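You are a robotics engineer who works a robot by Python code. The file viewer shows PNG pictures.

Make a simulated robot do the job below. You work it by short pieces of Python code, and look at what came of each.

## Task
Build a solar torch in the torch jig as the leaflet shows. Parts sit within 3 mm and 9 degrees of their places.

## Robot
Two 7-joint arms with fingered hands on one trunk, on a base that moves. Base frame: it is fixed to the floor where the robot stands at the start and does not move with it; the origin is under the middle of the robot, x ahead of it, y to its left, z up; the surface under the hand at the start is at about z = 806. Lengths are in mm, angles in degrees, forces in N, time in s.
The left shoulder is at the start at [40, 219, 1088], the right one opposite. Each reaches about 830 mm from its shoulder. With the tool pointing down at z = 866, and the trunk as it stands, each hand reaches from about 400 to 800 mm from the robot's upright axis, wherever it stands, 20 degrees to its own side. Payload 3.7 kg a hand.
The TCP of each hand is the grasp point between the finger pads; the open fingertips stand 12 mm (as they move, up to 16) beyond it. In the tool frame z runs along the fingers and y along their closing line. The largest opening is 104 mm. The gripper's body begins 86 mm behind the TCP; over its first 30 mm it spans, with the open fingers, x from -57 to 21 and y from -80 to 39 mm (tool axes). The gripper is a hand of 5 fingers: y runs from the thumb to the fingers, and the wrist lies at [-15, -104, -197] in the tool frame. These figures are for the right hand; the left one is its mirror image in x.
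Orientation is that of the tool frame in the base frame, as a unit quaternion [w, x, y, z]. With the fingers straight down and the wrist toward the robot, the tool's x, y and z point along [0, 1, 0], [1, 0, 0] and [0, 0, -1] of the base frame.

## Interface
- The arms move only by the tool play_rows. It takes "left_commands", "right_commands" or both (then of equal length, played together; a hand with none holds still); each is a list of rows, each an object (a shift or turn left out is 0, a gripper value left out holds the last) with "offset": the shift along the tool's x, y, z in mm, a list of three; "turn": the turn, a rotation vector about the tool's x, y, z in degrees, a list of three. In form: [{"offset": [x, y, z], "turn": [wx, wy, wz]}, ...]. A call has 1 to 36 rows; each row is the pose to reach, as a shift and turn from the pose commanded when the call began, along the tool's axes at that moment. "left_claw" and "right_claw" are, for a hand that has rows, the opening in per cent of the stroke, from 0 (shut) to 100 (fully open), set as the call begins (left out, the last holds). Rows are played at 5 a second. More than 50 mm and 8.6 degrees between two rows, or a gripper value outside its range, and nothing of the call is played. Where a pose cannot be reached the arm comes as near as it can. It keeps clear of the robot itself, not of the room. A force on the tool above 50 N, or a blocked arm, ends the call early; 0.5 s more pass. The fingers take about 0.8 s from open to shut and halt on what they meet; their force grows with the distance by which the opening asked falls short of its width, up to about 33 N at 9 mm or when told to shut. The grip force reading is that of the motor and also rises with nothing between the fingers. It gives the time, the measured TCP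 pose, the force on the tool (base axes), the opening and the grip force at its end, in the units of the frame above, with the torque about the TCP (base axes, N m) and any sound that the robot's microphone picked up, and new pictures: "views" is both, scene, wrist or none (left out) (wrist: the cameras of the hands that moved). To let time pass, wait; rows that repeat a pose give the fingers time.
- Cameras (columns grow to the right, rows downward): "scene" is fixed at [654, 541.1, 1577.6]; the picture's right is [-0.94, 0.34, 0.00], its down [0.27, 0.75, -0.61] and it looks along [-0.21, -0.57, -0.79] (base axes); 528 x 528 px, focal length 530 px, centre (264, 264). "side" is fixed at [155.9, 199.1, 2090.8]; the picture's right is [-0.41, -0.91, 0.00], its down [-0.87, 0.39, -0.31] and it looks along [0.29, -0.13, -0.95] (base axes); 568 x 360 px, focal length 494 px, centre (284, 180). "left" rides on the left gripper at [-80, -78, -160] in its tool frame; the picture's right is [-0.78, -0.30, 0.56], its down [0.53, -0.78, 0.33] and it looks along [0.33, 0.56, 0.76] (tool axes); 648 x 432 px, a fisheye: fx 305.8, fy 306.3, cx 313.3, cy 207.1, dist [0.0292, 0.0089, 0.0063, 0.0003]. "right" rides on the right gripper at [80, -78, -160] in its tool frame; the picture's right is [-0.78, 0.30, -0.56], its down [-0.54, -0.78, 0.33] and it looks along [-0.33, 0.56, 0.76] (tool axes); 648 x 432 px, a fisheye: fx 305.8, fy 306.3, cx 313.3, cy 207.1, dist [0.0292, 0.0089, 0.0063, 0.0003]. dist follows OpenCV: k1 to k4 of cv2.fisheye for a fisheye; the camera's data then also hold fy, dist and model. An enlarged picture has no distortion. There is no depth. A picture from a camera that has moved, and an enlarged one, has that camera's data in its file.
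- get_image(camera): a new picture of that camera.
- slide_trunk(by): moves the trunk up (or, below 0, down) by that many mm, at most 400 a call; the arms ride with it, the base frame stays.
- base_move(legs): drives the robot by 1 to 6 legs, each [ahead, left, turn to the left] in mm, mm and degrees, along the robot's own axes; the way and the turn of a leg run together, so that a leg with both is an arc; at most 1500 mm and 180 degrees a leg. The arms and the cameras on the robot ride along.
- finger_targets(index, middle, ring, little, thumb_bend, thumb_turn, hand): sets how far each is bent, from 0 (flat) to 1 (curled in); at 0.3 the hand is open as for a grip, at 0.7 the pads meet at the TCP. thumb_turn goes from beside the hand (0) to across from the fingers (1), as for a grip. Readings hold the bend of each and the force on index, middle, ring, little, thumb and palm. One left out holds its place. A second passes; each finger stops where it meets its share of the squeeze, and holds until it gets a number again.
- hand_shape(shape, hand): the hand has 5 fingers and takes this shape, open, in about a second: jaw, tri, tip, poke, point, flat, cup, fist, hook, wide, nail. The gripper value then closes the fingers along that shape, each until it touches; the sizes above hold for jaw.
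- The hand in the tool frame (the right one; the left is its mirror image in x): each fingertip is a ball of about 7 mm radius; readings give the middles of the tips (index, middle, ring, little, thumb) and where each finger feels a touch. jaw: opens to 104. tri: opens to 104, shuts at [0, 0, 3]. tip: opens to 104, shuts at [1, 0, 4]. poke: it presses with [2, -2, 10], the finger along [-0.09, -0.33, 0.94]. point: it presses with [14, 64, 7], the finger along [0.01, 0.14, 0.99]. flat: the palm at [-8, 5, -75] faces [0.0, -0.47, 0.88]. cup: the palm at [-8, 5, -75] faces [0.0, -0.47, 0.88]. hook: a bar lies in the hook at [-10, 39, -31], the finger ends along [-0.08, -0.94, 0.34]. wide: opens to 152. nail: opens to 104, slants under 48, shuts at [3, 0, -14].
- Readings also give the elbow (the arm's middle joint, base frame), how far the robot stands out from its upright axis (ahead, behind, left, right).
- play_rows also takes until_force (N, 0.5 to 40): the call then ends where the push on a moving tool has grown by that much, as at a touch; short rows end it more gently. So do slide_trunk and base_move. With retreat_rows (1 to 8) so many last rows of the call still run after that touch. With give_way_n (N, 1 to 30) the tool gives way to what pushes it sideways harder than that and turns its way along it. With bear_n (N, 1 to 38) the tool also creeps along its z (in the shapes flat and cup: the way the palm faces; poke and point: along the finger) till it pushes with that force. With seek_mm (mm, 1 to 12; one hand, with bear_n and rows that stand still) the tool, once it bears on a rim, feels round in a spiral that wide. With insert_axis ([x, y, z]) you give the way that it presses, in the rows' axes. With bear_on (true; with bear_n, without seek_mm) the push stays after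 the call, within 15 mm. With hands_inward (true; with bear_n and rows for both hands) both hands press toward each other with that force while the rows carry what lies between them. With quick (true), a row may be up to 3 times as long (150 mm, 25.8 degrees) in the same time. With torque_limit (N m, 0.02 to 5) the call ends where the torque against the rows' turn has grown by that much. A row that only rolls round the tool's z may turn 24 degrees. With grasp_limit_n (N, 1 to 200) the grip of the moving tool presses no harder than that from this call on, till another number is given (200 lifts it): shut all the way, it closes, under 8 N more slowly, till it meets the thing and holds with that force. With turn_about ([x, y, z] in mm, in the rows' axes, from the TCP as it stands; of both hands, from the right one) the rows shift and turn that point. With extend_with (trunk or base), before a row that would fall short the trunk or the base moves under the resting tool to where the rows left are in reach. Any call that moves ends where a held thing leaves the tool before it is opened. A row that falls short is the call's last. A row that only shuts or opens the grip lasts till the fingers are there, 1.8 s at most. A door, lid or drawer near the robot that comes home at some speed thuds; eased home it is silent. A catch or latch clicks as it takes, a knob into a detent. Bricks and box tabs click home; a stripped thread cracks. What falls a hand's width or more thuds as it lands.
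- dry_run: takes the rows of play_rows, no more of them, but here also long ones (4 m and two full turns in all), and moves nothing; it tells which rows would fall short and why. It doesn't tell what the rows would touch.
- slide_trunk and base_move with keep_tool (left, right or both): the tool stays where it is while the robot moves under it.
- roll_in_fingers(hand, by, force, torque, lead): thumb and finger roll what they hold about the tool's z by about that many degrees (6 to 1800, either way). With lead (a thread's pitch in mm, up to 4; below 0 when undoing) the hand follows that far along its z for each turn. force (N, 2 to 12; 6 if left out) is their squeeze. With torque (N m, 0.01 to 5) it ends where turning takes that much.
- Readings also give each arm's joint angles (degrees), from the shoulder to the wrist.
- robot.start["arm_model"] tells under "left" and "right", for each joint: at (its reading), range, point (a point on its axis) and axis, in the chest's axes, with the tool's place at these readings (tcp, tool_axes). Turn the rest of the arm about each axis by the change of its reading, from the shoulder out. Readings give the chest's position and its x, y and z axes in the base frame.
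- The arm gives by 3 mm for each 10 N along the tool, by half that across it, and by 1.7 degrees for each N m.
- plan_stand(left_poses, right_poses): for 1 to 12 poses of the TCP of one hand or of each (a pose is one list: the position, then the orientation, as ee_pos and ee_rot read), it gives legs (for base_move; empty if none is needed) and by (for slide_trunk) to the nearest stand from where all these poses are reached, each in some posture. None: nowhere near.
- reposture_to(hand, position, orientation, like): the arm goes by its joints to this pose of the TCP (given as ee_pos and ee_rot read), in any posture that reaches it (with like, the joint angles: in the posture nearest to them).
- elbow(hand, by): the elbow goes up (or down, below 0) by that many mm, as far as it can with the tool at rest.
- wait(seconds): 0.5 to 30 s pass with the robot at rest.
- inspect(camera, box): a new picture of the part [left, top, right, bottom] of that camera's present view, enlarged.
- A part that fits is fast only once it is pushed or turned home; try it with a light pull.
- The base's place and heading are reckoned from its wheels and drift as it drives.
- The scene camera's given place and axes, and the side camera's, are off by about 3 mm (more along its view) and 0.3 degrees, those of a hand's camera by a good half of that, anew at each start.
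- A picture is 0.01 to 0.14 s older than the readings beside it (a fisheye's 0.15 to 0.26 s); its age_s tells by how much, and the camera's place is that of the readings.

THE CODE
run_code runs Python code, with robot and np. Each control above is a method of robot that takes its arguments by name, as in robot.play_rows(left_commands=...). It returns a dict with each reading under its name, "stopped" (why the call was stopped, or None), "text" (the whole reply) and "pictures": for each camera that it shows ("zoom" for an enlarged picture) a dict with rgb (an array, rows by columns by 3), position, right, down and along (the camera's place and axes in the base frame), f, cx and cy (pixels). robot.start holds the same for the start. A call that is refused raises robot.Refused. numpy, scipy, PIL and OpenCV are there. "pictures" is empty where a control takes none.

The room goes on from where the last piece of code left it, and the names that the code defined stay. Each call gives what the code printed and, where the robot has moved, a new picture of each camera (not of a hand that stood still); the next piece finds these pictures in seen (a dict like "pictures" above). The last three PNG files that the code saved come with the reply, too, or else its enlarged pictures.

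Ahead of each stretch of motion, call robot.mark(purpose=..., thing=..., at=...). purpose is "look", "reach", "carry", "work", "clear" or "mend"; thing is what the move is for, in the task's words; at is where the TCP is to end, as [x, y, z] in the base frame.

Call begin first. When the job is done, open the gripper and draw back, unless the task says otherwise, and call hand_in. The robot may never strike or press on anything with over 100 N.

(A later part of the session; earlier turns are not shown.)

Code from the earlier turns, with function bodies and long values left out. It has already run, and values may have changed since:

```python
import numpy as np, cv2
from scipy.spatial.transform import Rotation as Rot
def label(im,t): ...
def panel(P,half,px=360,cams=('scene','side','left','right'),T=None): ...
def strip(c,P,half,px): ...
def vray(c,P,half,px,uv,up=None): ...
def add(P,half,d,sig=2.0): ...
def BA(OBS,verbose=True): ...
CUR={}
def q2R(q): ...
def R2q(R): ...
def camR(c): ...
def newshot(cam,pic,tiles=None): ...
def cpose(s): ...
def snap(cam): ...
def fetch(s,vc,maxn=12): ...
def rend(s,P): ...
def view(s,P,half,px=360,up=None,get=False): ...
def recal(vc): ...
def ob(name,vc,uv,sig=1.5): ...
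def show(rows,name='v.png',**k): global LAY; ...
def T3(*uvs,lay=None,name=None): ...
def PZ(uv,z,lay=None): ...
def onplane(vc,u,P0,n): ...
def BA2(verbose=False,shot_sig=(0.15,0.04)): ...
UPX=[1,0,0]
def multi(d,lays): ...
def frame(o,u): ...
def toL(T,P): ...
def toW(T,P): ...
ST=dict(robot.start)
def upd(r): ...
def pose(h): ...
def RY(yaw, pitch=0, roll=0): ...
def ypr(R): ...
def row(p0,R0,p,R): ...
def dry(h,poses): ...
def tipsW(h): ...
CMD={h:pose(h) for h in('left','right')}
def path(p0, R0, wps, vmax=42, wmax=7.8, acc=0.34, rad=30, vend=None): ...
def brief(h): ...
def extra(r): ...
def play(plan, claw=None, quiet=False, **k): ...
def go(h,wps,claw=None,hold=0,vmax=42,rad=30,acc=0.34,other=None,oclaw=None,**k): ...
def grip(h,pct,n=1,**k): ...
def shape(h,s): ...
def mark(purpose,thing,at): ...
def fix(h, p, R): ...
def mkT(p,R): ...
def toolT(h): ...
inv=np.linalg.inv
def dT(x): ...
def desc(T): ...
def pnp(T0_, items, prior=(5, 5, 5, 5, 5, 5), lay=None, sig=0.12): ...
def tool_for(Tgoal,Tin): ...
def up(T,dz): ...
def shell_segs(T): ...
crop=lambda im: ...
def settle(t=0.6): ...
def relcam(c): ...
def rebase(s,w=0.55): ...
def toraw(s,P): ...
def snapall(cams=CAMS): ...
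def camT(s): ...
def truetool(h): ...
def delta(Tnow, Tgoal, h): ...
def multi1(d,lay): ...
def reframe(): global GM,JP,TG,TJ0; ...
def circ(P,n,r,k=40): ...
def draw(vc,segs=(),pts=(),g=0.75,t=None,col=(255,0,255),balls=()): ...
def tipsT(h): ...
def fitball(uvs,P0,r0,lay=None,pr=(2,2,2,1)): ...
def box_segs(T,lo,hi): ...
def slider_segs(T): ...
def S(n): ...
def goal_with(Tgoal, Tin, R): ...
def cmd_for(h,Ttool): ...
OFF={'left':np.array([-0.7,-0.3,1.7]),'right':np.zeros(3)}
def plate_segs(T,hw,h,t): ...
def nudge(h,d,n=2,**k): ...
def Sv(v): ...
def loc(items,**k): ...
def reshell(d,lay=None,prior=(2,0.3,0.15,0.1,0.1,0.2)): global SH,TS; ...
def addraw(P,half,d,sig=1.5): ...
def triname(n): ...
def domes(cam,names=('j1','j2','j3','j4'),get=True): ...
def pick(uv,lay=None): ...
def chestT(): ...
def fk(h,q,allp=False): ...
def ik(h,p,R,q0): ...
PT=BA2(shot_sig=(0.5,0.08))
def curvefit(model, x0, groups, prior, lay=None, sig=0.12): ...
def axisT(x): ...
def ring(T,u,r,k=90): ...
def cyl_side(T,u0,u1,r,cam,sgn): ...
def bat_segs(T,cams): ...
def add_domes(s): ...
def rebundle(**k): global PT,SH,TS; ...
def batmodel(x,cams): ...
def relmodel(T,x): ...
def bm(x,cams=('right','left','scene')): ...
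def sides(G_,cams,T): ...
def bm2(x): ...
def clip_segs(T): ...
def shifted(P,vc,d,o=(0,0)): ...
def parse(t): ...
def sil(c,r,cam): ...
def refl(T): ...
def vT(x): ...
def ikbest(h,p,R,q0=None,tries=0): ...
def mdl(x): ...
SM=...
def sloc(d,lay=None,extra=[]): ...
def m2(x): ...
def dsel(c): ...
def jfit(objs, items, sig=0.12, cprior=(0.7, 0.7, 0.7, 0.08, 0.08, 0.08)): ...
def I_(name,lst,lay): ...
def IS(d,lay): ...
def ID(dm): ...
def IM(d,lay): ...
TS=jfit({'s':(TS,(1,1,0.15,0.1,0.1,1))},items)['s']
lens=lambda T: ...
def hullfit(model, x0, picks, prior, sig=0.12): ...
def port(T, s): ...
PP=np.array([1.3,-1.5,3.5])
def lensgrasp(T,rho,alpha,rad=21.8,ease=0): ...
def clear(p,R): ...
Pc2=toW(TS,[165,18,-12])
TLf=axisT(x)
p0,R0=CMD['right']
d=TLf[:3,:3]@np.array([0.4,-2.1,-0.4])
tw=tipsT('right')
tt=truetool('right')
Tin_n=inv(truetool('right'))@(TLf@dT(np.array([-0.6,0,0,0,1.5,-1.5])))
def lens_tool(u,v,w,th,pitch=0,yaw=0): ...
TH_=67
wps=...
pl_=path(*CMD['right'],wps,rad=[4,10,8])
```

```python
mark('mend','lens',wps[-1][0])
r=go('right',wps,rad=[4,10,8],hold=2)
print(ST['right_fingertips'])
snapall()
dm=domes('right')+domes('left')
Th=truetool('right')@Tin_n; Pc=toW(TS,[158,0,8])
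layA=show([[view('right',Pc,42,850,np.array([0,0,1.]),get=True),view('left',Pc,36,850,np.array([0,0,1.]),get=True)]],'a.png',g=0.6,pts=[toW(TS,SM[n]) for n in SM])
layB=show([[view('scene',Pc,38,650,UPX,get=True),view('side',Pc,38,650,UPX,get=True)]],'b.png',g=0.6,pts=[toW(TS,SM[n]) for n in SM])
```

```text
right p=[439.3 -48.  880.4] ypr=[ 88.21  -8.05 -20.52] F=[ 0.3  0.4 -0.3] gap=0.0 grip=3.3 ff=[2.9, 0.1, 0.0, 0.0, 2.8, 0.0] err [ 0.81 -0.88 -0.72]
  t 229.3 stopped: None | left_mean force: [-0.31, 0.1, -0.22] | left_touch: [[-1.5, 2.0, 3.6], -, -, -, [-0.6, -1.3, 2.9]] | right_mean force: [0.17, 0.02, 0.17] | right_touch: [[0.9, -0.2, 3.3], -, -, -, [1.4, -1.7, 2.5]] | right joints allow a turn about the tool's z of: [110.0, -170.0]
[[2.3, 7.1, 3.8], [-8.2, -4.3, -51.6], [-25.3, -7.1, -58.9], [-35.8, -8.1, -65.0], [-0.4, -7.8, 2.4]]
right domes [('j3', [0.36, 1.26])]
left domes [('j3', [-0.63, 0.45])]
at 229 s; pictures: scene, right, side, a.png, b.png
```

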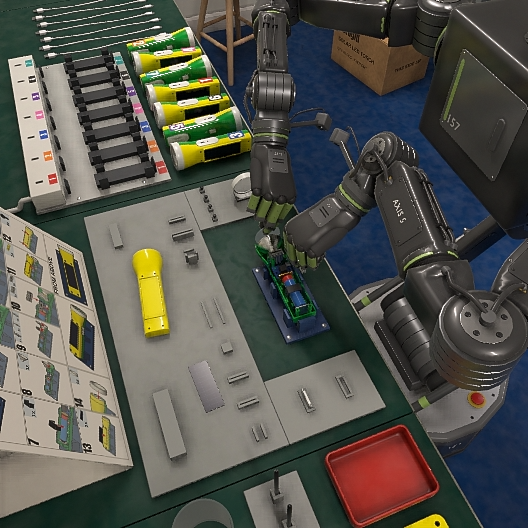

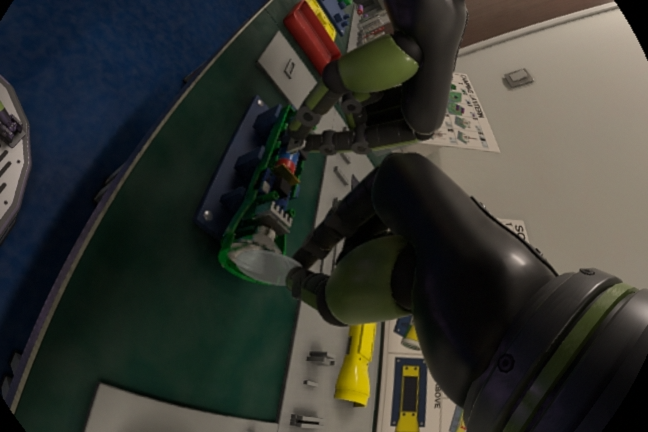

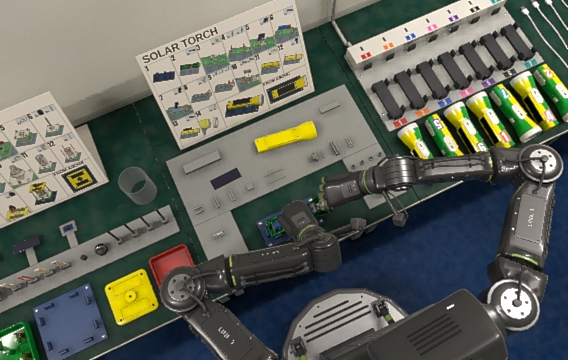

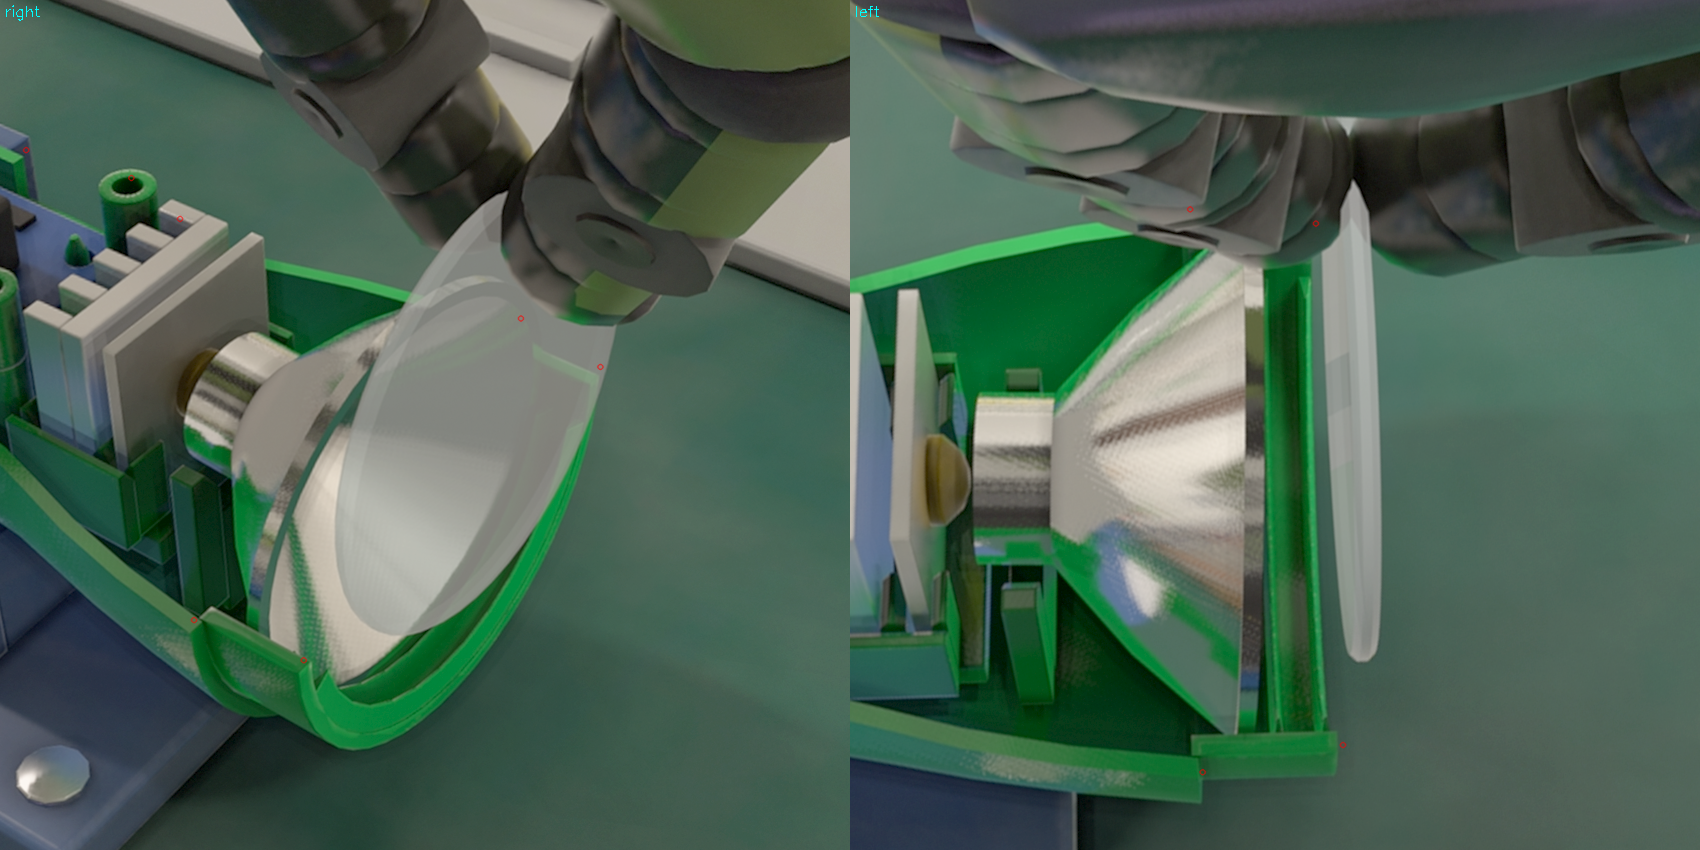

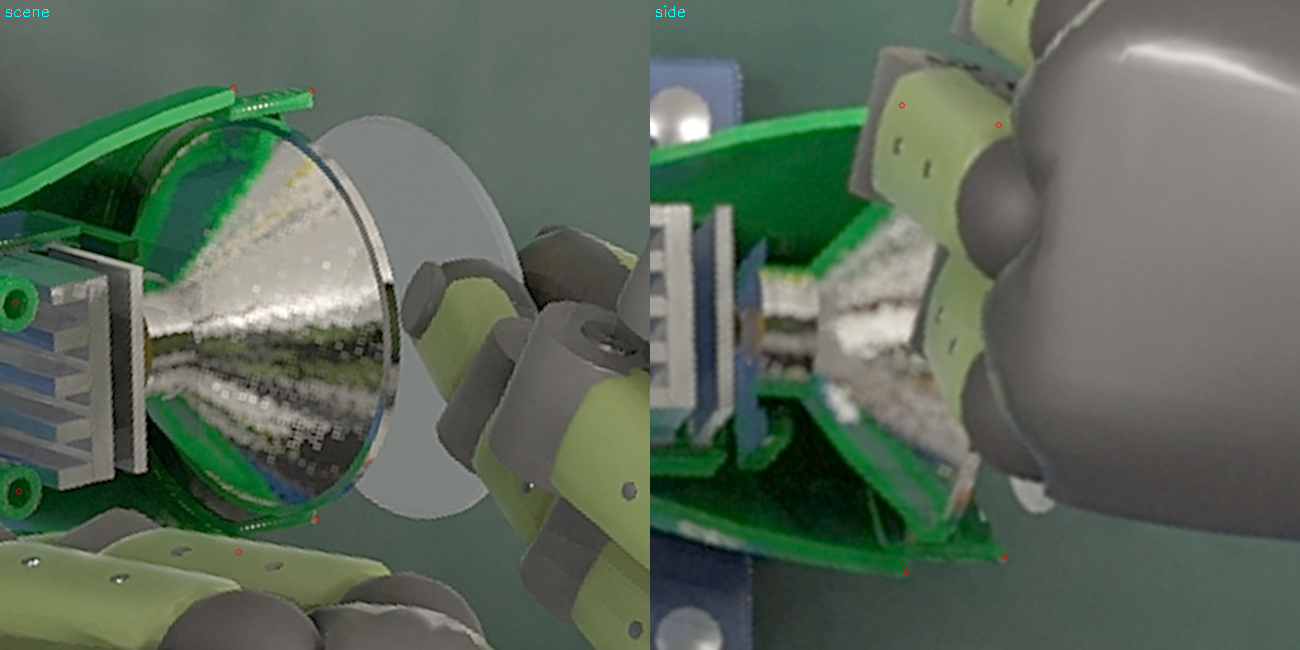

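```python
import glob
_=jfit({},ID(dm)+IS({'ff':(127,184),'hn':[(189,625)][0],'tn':(300,665)},layA)+IS({'hn':(1202,774),'tn':(1337,745)},layA)+[(None,PT['j4'],pick((53,773),layA))],cprior=(1.2,1.2,1.2,.08,.08,.08))
pk=[pick(u,layA) for u in [(498,195),(440,250),(385,340),(348,440),(335,530),(350,605),(400,635),(460,608),(530,535),(590,410),(614,330),(1322,280),(1330,470),(1346,635),(1362,661),(1380,630),(1381,450),(1371,250)]]+[pick(u,layB) for u in [(325,135),(372,115),(440,140),(495,210),(522,275),(362,495),(420,519),(470,508)]]
c0=toW(TS,[165,0.5,14])
LM=lambda x:np.vstack([ring(axisT(x),x[6],x[5]),ring(axisT(x),-x[6],x[5])])
xl=hullfit(LM,np.r_[c0,-89.3,0,23.6,0.9],pk,(3,3,3,5,5,0.1,0.15))
Th=axisT(xl); print('lens in shell',toL(TS,xl[:3]),xl[3:]); print('tips',toL(TS,tipsT('right')[[0,4]]), 'tips in lens',toL(Th,tipsT('right')[[0,4]]))
print(brief('right'))
show([[recal(l[2]) for l in layA]],'a.png',segs=lens(Th)); show([[recal(l[2]) for l in layB]],'b.png',segs=lens(Th)); None
```

```text
shot left [ 0.45 -0.09  0.53  0.04  0.02  0.03]
 shot right [ 0.01  0.25  0.53 -0.05  0.15  0.05]
 res [0.07 0.04 0.11 0.14 0.15 0.26 0.23 0.14]
hull [434.79 -47.4  856.03 -88.58   0.04  23.45   0.8 ] sd [0.08 0.05 0.1  0.18 0.14 0.07 0.05] res [-0.16  0.02 -0.04 -0.16 -0.35 -0.37 -0.11 -0.05  0.41  0.16  0.29  0.27  0.24  0.09 -0.16 -0.05 -0.08 -0.13 -0.27  0.19 -0.09 -0.23  0.    0.28  0.58  0.68]
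lens in shell [164.67   1.07  13.35] [-88.58   0.04  23.45   0.8 ]
tips [[157.41   5.19  34.82]
 [172.55   6.55  34.92]] tips in lens [[-7.23  4.16 21.47]
 [ 7.94  5.34 21.59]]
right p=[439.3 -48.  880.4] ypr=[ 88.21  -8.05 -20.52] F=[ 0.3  0.4 -0.3] gap=0.0 grip=3.3 ff=[2.9, 0.1, 0.0, 0.0, 2.8, 0.0]
at 229 s; pictures: a.png, b.png
```

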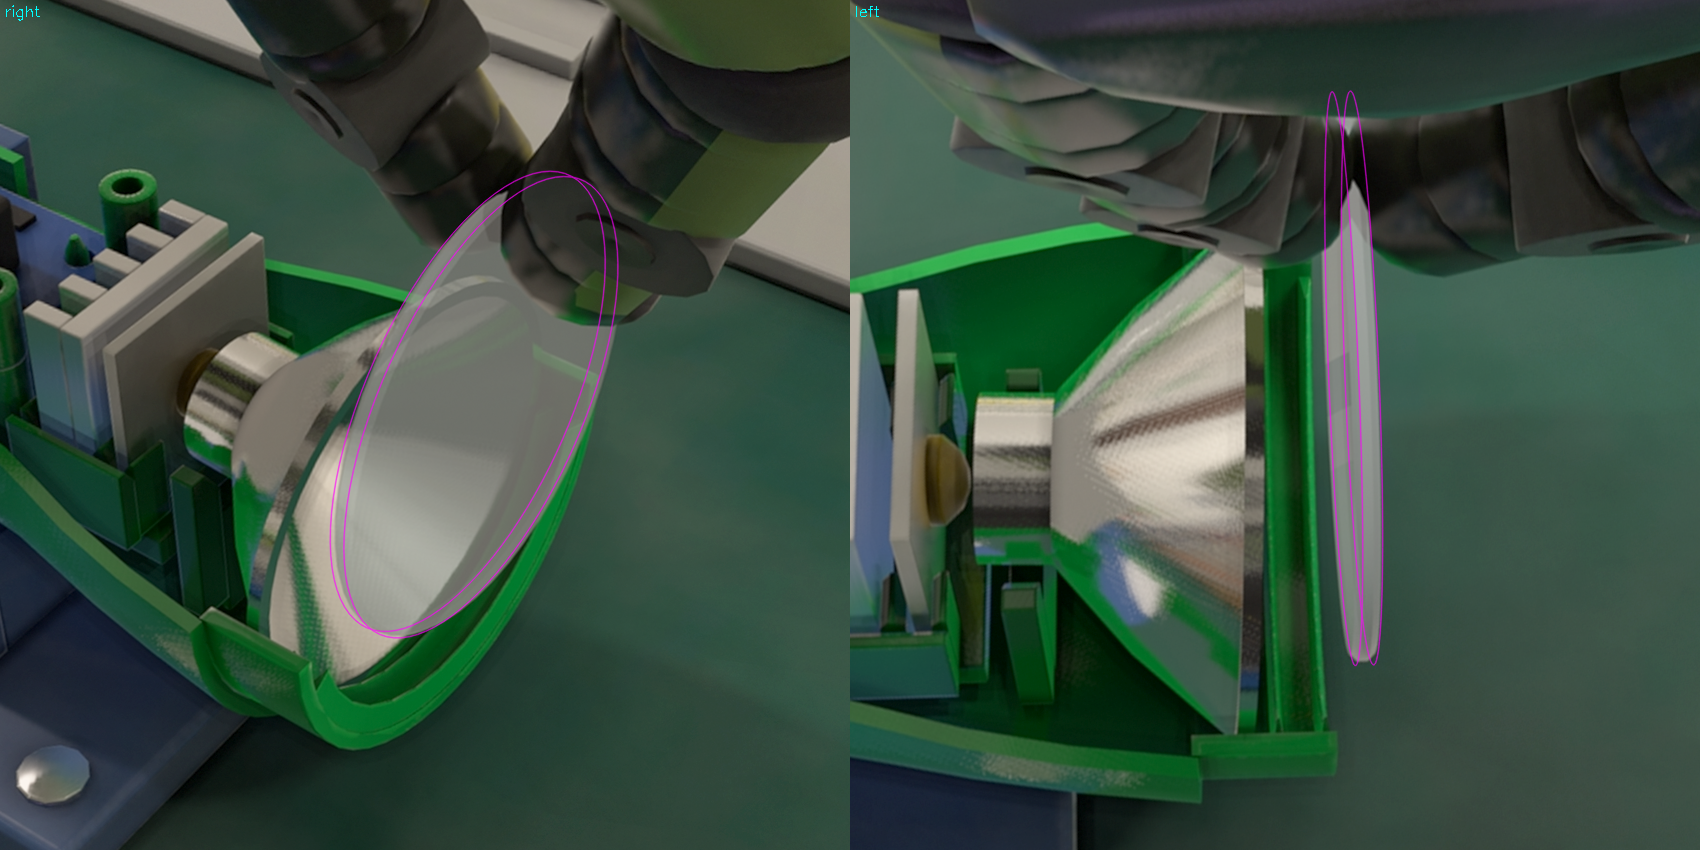

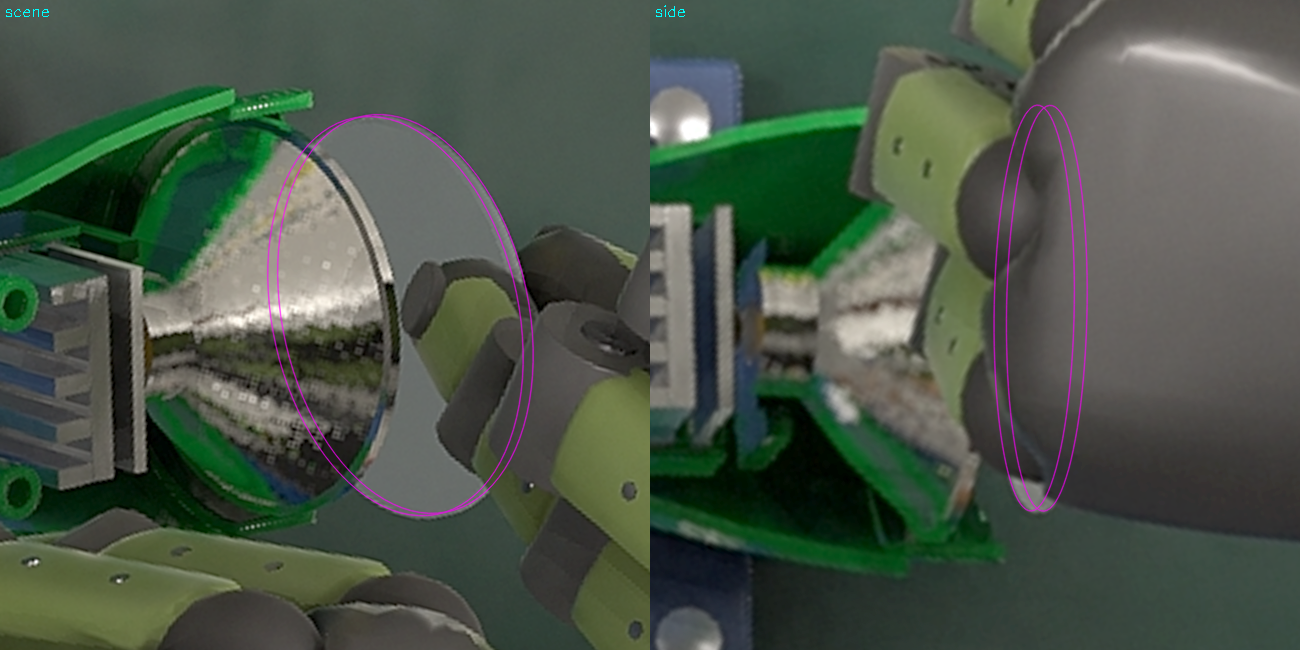

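```python
Tg=TS@mkT([159.9,0,10.2],np.eye(3))
p,R=delta(Th,Tg,'right'); print(p-CMD['right'][0],ypr(R))
mark('carry','lens',p)
r=go('right',[(p,R,4)],hold=3,claw=0,grasp_limit_n=1.3,until_force=3)
def lensshots():
    global dm,layA,layB
    snapall(); dm=domes('right')+domes('left')
    layA=show([[view('right',toW(TS,[158,0,8]),40,850,np.array([0,0,1.]),get=True),view('left',toW(TS,[158,-6,4]),27,850,UPX,get=True)]],'a.png')
    layB=show([[view('scene',toW(TS,[158,0,8]),36,650,UPX,get=True),view('side',toW(TS,[158,0,8]),36,650,UPX,get=True)]],'b.png')
lensshots()
```

```text
[-1.18  4.72 -3.14] [ 87.79  -8.07 -20.38]
right p=[437.3 -42.7 878.3] ypr=[ 87.85  -8.   -20.5 ] F=[ 1.1 -0.5 -0.9] gap=0.0 grip=1.0 ff=[2.0, 0.0, 0.1, 0.0, 2.0, 0.0] err [-0.01 -0.3   0.32]
  t 230.8 stopped: None | left_mean force: [0.02, 0.0, 0.32] | left_touch: [[-0.6, 2.1, 4.1], -, -, -, [-1.8, -1.5, 3.3]] | right_mean force: [0.06, -0.24, 0.1] | right_touch: [[0.7, 0.4, 4.0], -, -, -, [1.4, -2.2, 3.6]] | right joints allow a turn about the tool's z of: [100.0, -160.0]
right domes [('j3', [-0.02, 0.86])]
left domes [('j3', [-0.63, 0.38])]
at 231 s; pictures: scene, right, side, a.png, b.png
```

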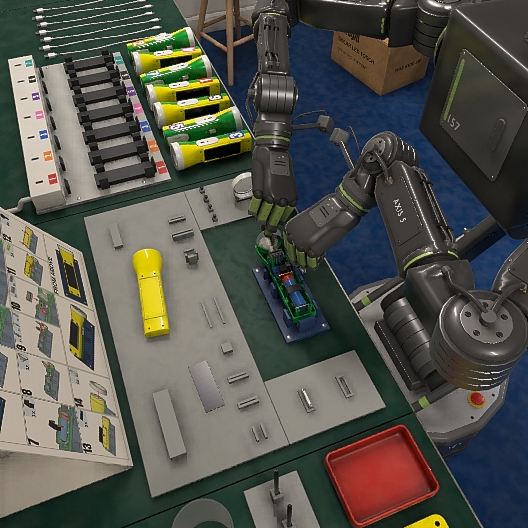

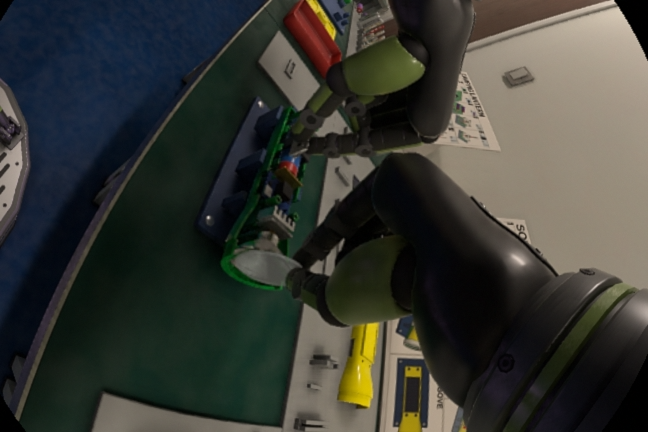

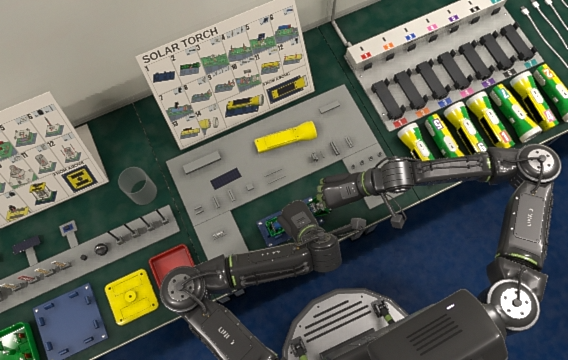

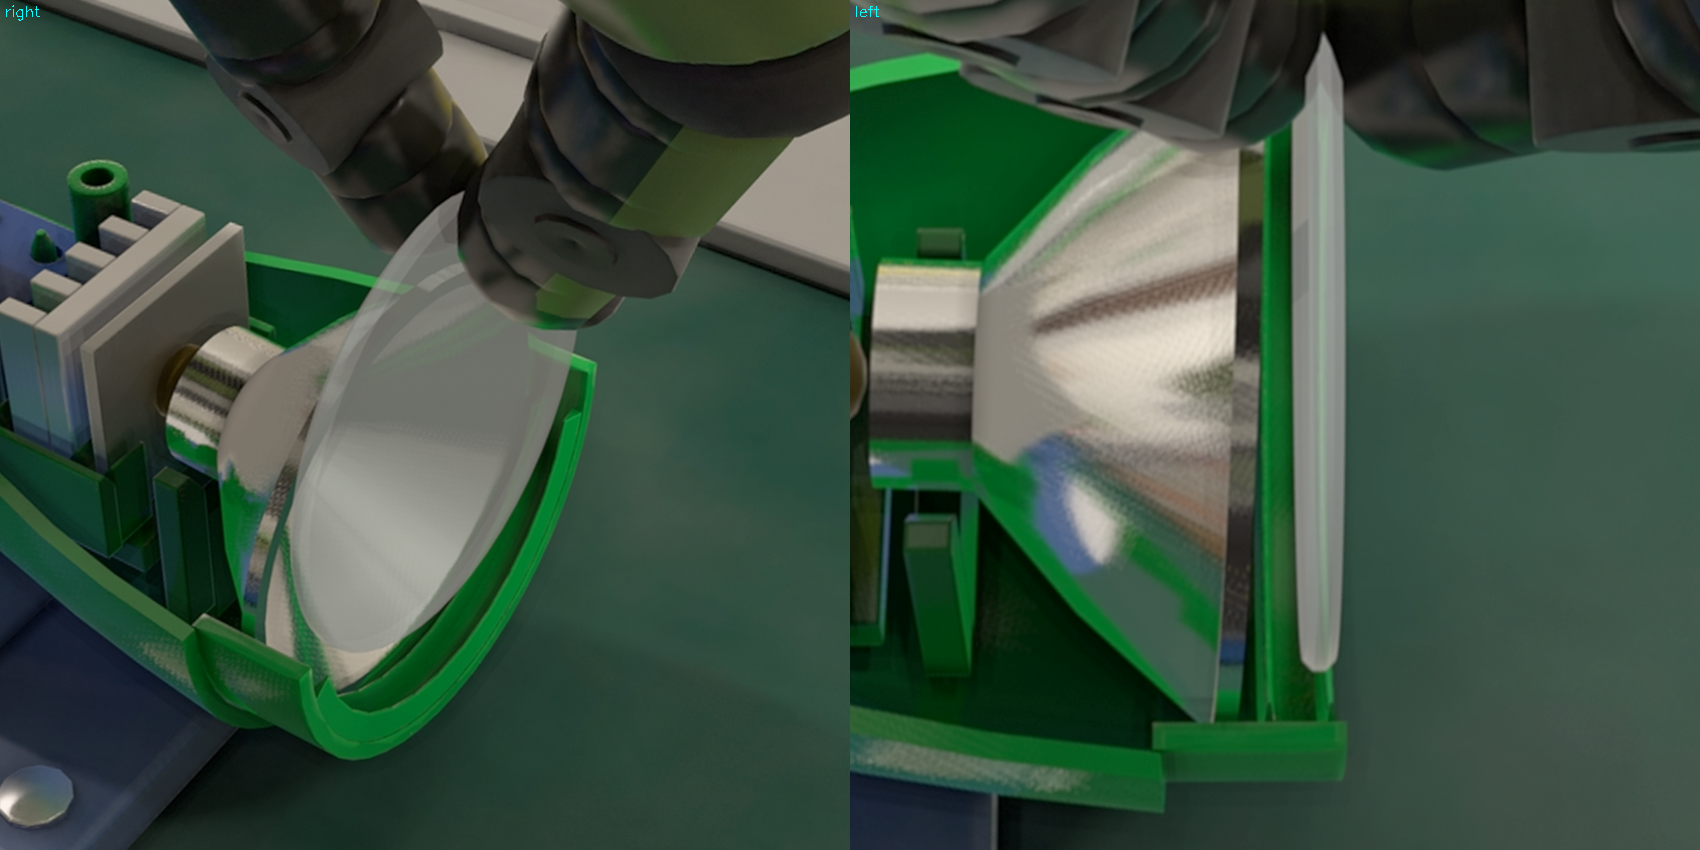

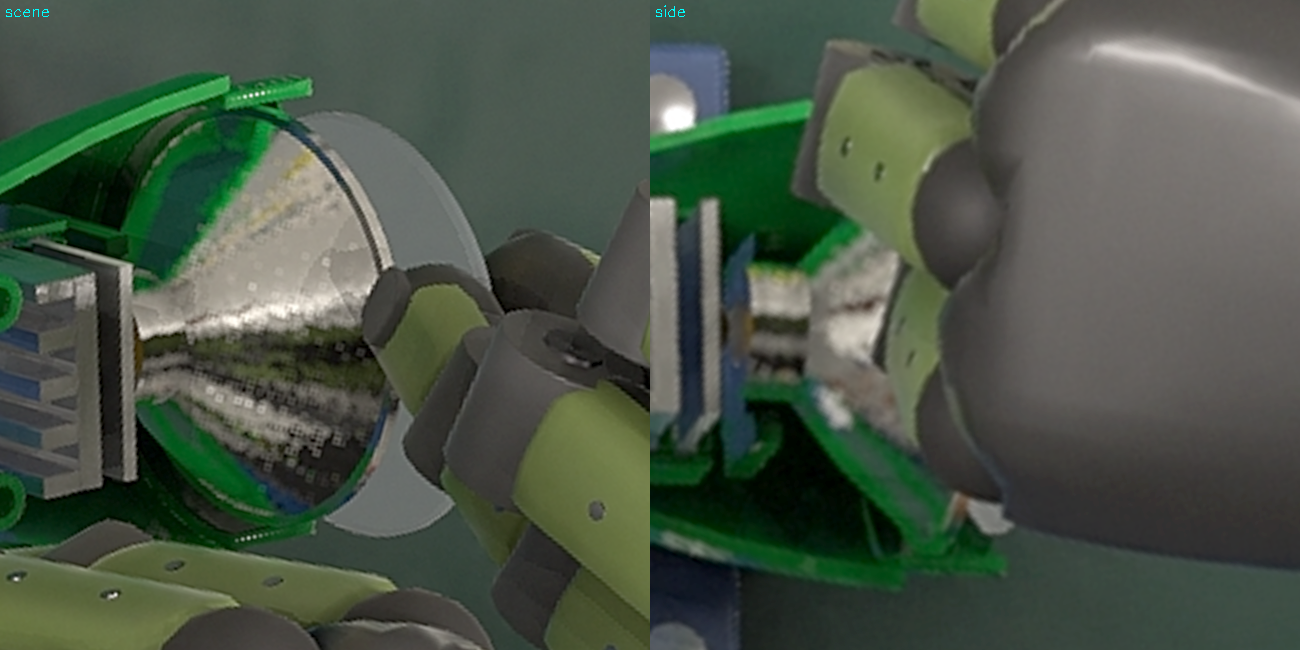

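```python
_=jfit({},ID(dm)+IS({'ff':(98,175),'hn':(193,628),'tn':(301,672),'tf':(595,365)},layA)+IS({'hn':(1163,811),'tn':(1345,759)},layA)+[(None,PT['j4'],pick((37,796),layA))],cprior=(1.2,1.2,1.2,.08,.08,.08))
pk=[pick(u,layA) for u in [(440,206),(400,252),(350,330),(305,440),(288,530),(297,605),(345,651),(400,632),(460,572),(520,480),(560,390),(576,335),(1292,180),(1295,400),(1300,620),(1318,672),(1338,640),(1344,400),(1344,150)]]+[pick(u,layB) for u in [(300,118),(335,111),(400,140),(455,205),(487,275),(330,518),(385,537),(435,520)]]
xl=hullfit(LM,np.r_[toW(TS,[161,0,10]),-89.3,0,23.55,0.85],pk,(3,3,3,5,5,0.1,0.15))
Th=axisT(xl); print('lens in shell',toL(TS,xl[:3]),xl[3:]); print('tips',toL(TS,tipsT('right')[[0,4]]), 'tips in lens',toL(Th,tipsT('right')[[0,4]]))
print('left cam in shell',toL(TS,cpose(CUR['left'])[0]))
gr=[ring(TS,158.1,21.5),ring(TS,161.7,21.5)]
show([[recal(l[2]) for l in layA]],'a.png',segs=lens(Th)+[g_[45:] for g_ in gr]); show([[recal(l[2]) for l in layB]],'b.png',segs=lens(Th)); None
```

```text
shot left [-0.15 -1.02  0.44 -0.08  0.01 -0.28]
 shot right [-0.34 -0.07 -0.43 -0.14  0.15  0.02]
 res [0.08 0.14 0.09 1.06 0.28 0.38 1.22 0.21 0.21]
hull [433.76 -43.38 853.13 -89.19   0.5   23.6    0.67] sd [0.07 0.05 0.09 0.19 0.15 0.06 0.05] res [ 0.07 -0.05  0.05  0.15  0.17 -0.03  0.09 -0.3  -0.41 -0.14  0.23  0.44  0.02 -0.25 -0.29 -0.66  0.38  0.22  0.21  0.19  0.21 -0.44 -0.41 -0.04 -0.18  0.17
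 -0.06]
lens in shell [160.64   0.08  10.45] [-89.19   0.5   23.6    0.67]
tips [[155.09   4.65  32.52]
 [168.52   4.66  32.37]] tips in lens [[-5.74  4.53 22.03]
 [ 7.7   4.52 21.99]]
left cam in shell [ 154.43 -107.15  195.68]
at 231 s; pictures: a.png, b.png
```

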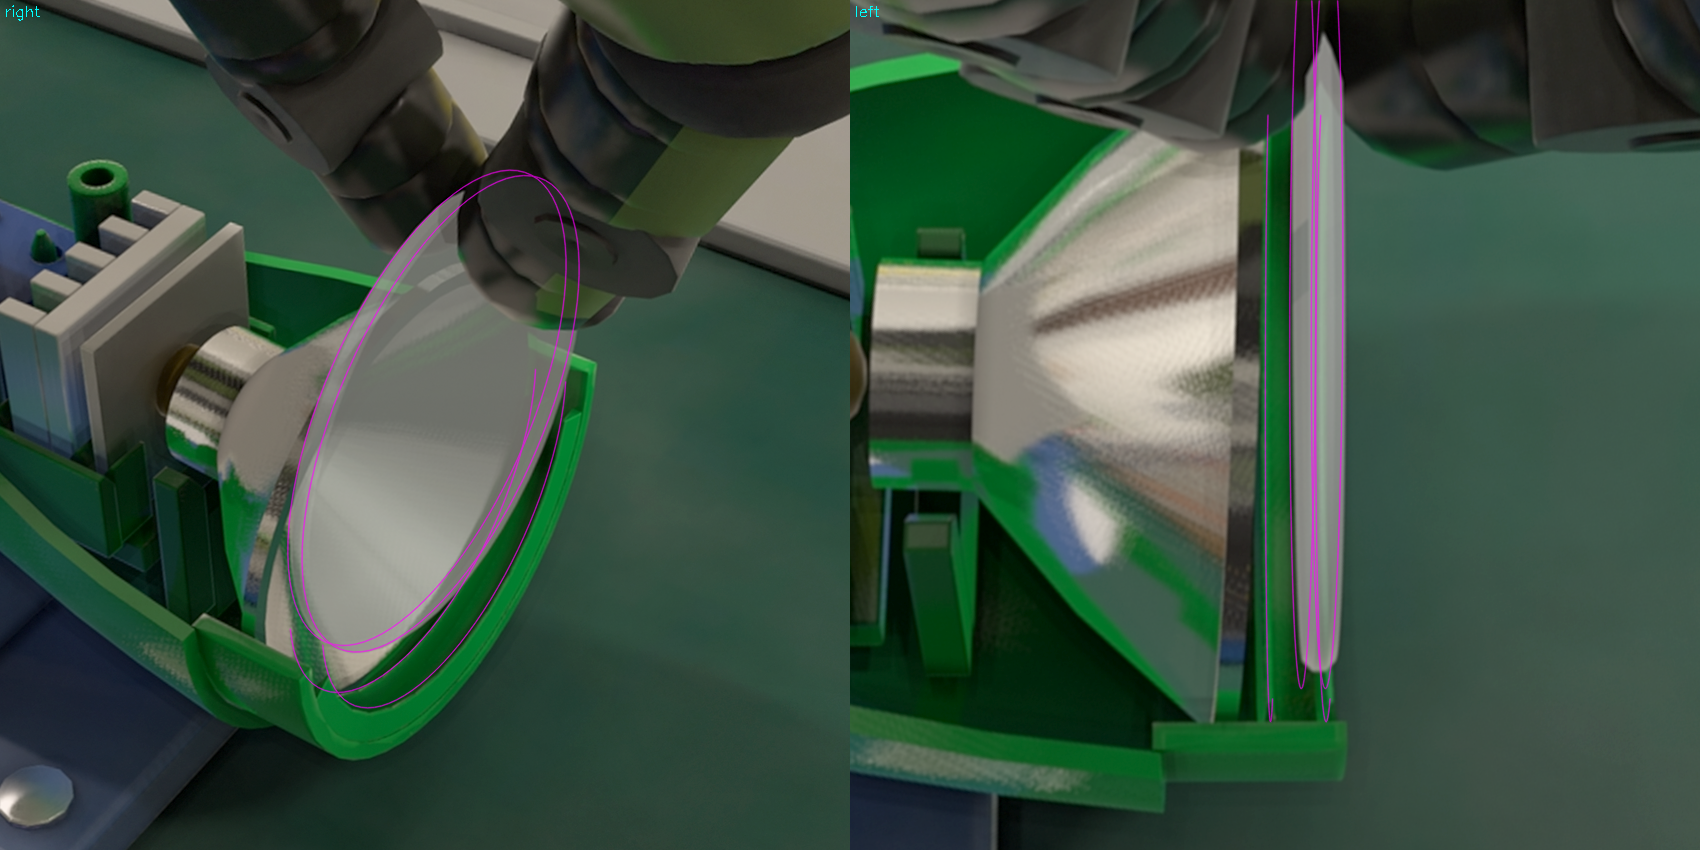

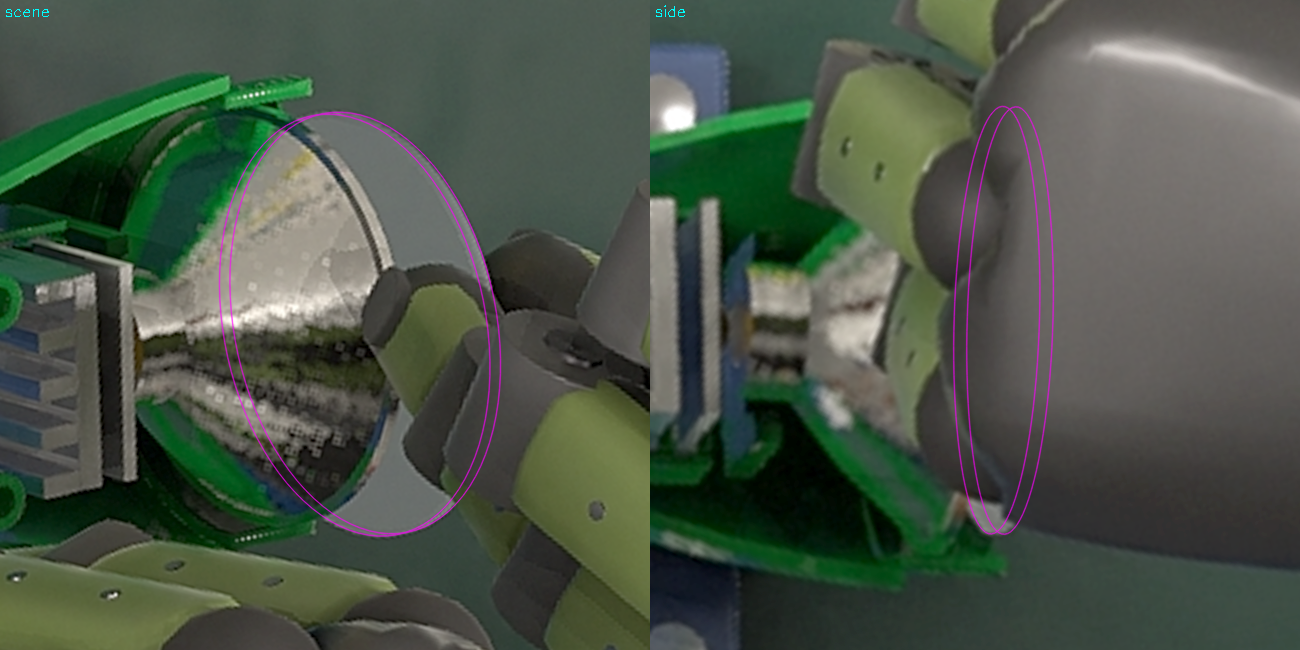

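```python
d=Sv([-0.9,-0.05,-3.2]); p0,R0=CMD['right']
mark('carry','lens',p0+d)
r=play({'right':[(p0+Sv([-0.9,-0.05,-1.0]),R0),(p0+Sv([-0.9,-0.05,-2.2]),R0),(p0+d,R0),(p0+d,R0),(p0+d,R0)]},until_force=2.5)
lensshots()
```

```text
right p=[436.9 -41.7 875.6] ypr=[ 87.85  -8.   -20.5 ] F=[1.2 0.  1.3] gap=0.0 grip=1.9 ff=[2.2, 0.1, 0.0, 0.1, 2.1, 0.0] err [-0.36 -0.2   0.82]
  t 232.0 stopped: None | left_mean force: [-0.08, 0.15, 0.1] | left_touch: [[-1.2, 2.2, 4.9], -, -, -, [-0.6, -2.2, 2.7]] | right_mean force: [0.21, -0.46, -0.11] | right_touch: [[1.3, -0.1, 3.5], -, -, -, [0.7, -2.2, 4.0]] | right joints allow a turn about the tool's z of: [100.0, -160.0]
right domes [('j3', [-0.26, 0.56])]
left domes [('j3', [-0.68, 0.36])]
at 232 s; pictures: scene, side, a.png, b.png
```

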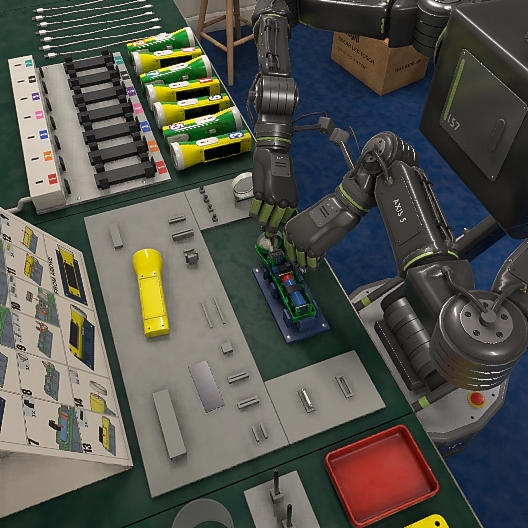

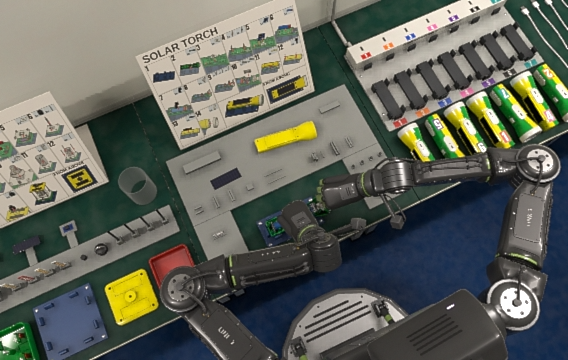

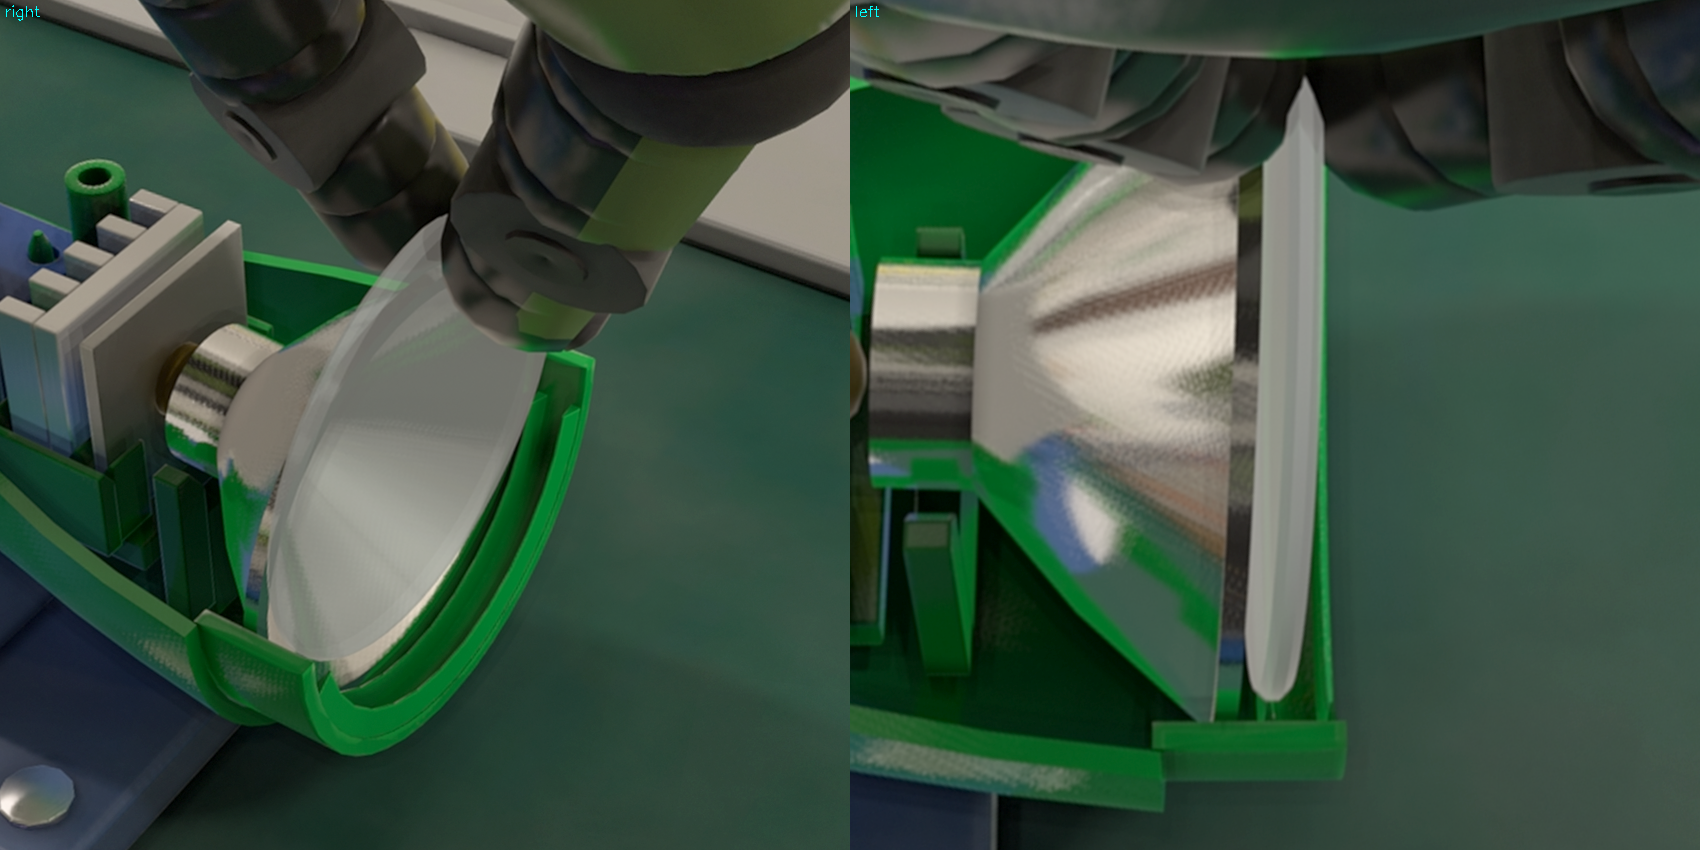

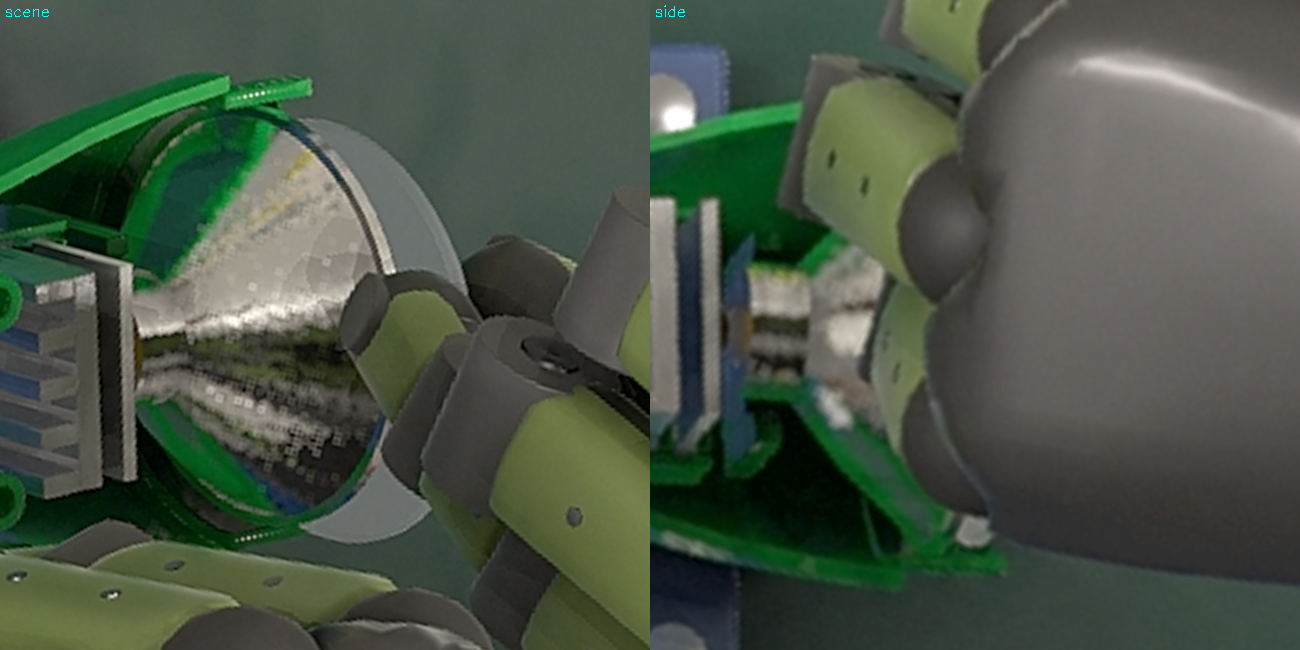

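```python
def lensfit(ra,la,pkA,pkB,j4=None,c=[159,0,8]):
    global xl,Th
    it=ID(dm)+IS(ra,layA)+IS(la,layA)+([(None,PT['j4'],pick(j4,layA))] if j4 else [])
    _=jfit({},it,cprior=(1.2,1.2,1.2,.08,.08,.08))
    pk=[pick(u,layA) for u in pkA]+[pick(u,layB) for u in pkB]
    xl=hullfit(LM,np.r_[toW(TS,c),-89.3,0,23.55,0.85],pk,(3,3,3,5,5,0.1,0.1))
    Th=axisT(xl); print('lens in shell',toL(TS,xl[:3]),xl[3:]); print('tips',toL(TS,tipsT('right')[[0,4]]), 'tips in lens',toL(Th,tipsT('right')[[0,4]]))
    Ls=toL(TS,xl[:3]); n=TS[:3,:3].T@Th[:3,0]
    print('u at rib ends (near,far), bottom, top:',[round(Ls[0]-(n[1]*(v-Ls[1])+n[2]*(w-Ls[2]))/n[0],2) for v,w in[(-21,-4.5),(21,-4.5),(0,Ls[2]-23.5),(0,Ls[2]+23.5)]])
    show([[recal(l[2]) for l in layA]],'a.png',segs=lens(Th)+[g_[45:] for g_ in gr]); show([[recal(l[2]) for l in layB]],'b.png',segs=lens(Th))
lensfit({'ff':(95,175),'hn':(193,626),'tn':(299,670)},{'hn':(1164,783),'tn':(1345,750)},
 [(420,232),(380,283),(330,365),(290,455),(269,550),(270,620),(290,652),(325,660),(380,640),(440,580),(490,500),(530,410),(545,360),(1263,200),(1257,400),(1246,620),(1270,702),(1300,660),(1318,420),(1324,200)],
 [(320,119),(370,142),(425,200),(463,275),(310,530),(360,543),(410,528)],j4=(37,796))
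```

```text
shot left [ 0.21 -0.6   0.52 -0.04  0.02 -0.11]
 shot right [-0.51  0.47 -0.28 -0.04  0.09  0.08]
 res [0.07 0.08 0.03 0.95 0.42 0.27 0.2  0.15]
hull [432.56 -41.71 850.43 -89.59   2.82  23.55   0.58] sd [0.08 0.04 0.1  0.15 0.13 0.07 0.04] res [ 0.26 -0.08 -0.15  0.03 -0.    0.27  0.24 -0.35 -0.09  0.04 -0.02  0.04  0.04 -0.1  -0.13  0.65 -0.39 -0.01  0.01  0.08  0.38 -0.15 -0.3  -0.   -0.2   0.03
  0.06]
lens in shell [158.96  -1.1    7.76] [-89.59   2.82  23.55   0.58]
tips [[154.03   3.99  30.04]
 [166.91   3.85  28.17]] tips in lens [[-6.04  5.02 22.02]
 [ 6.91  4.95 20.79]]
u at rib ends (near,far), bottom, top: [np.float64(158.26), np.float64(158.47), np.float64(157.81), np.float64(160.12)]
at 232 s; pictures: a.png, b.png
```

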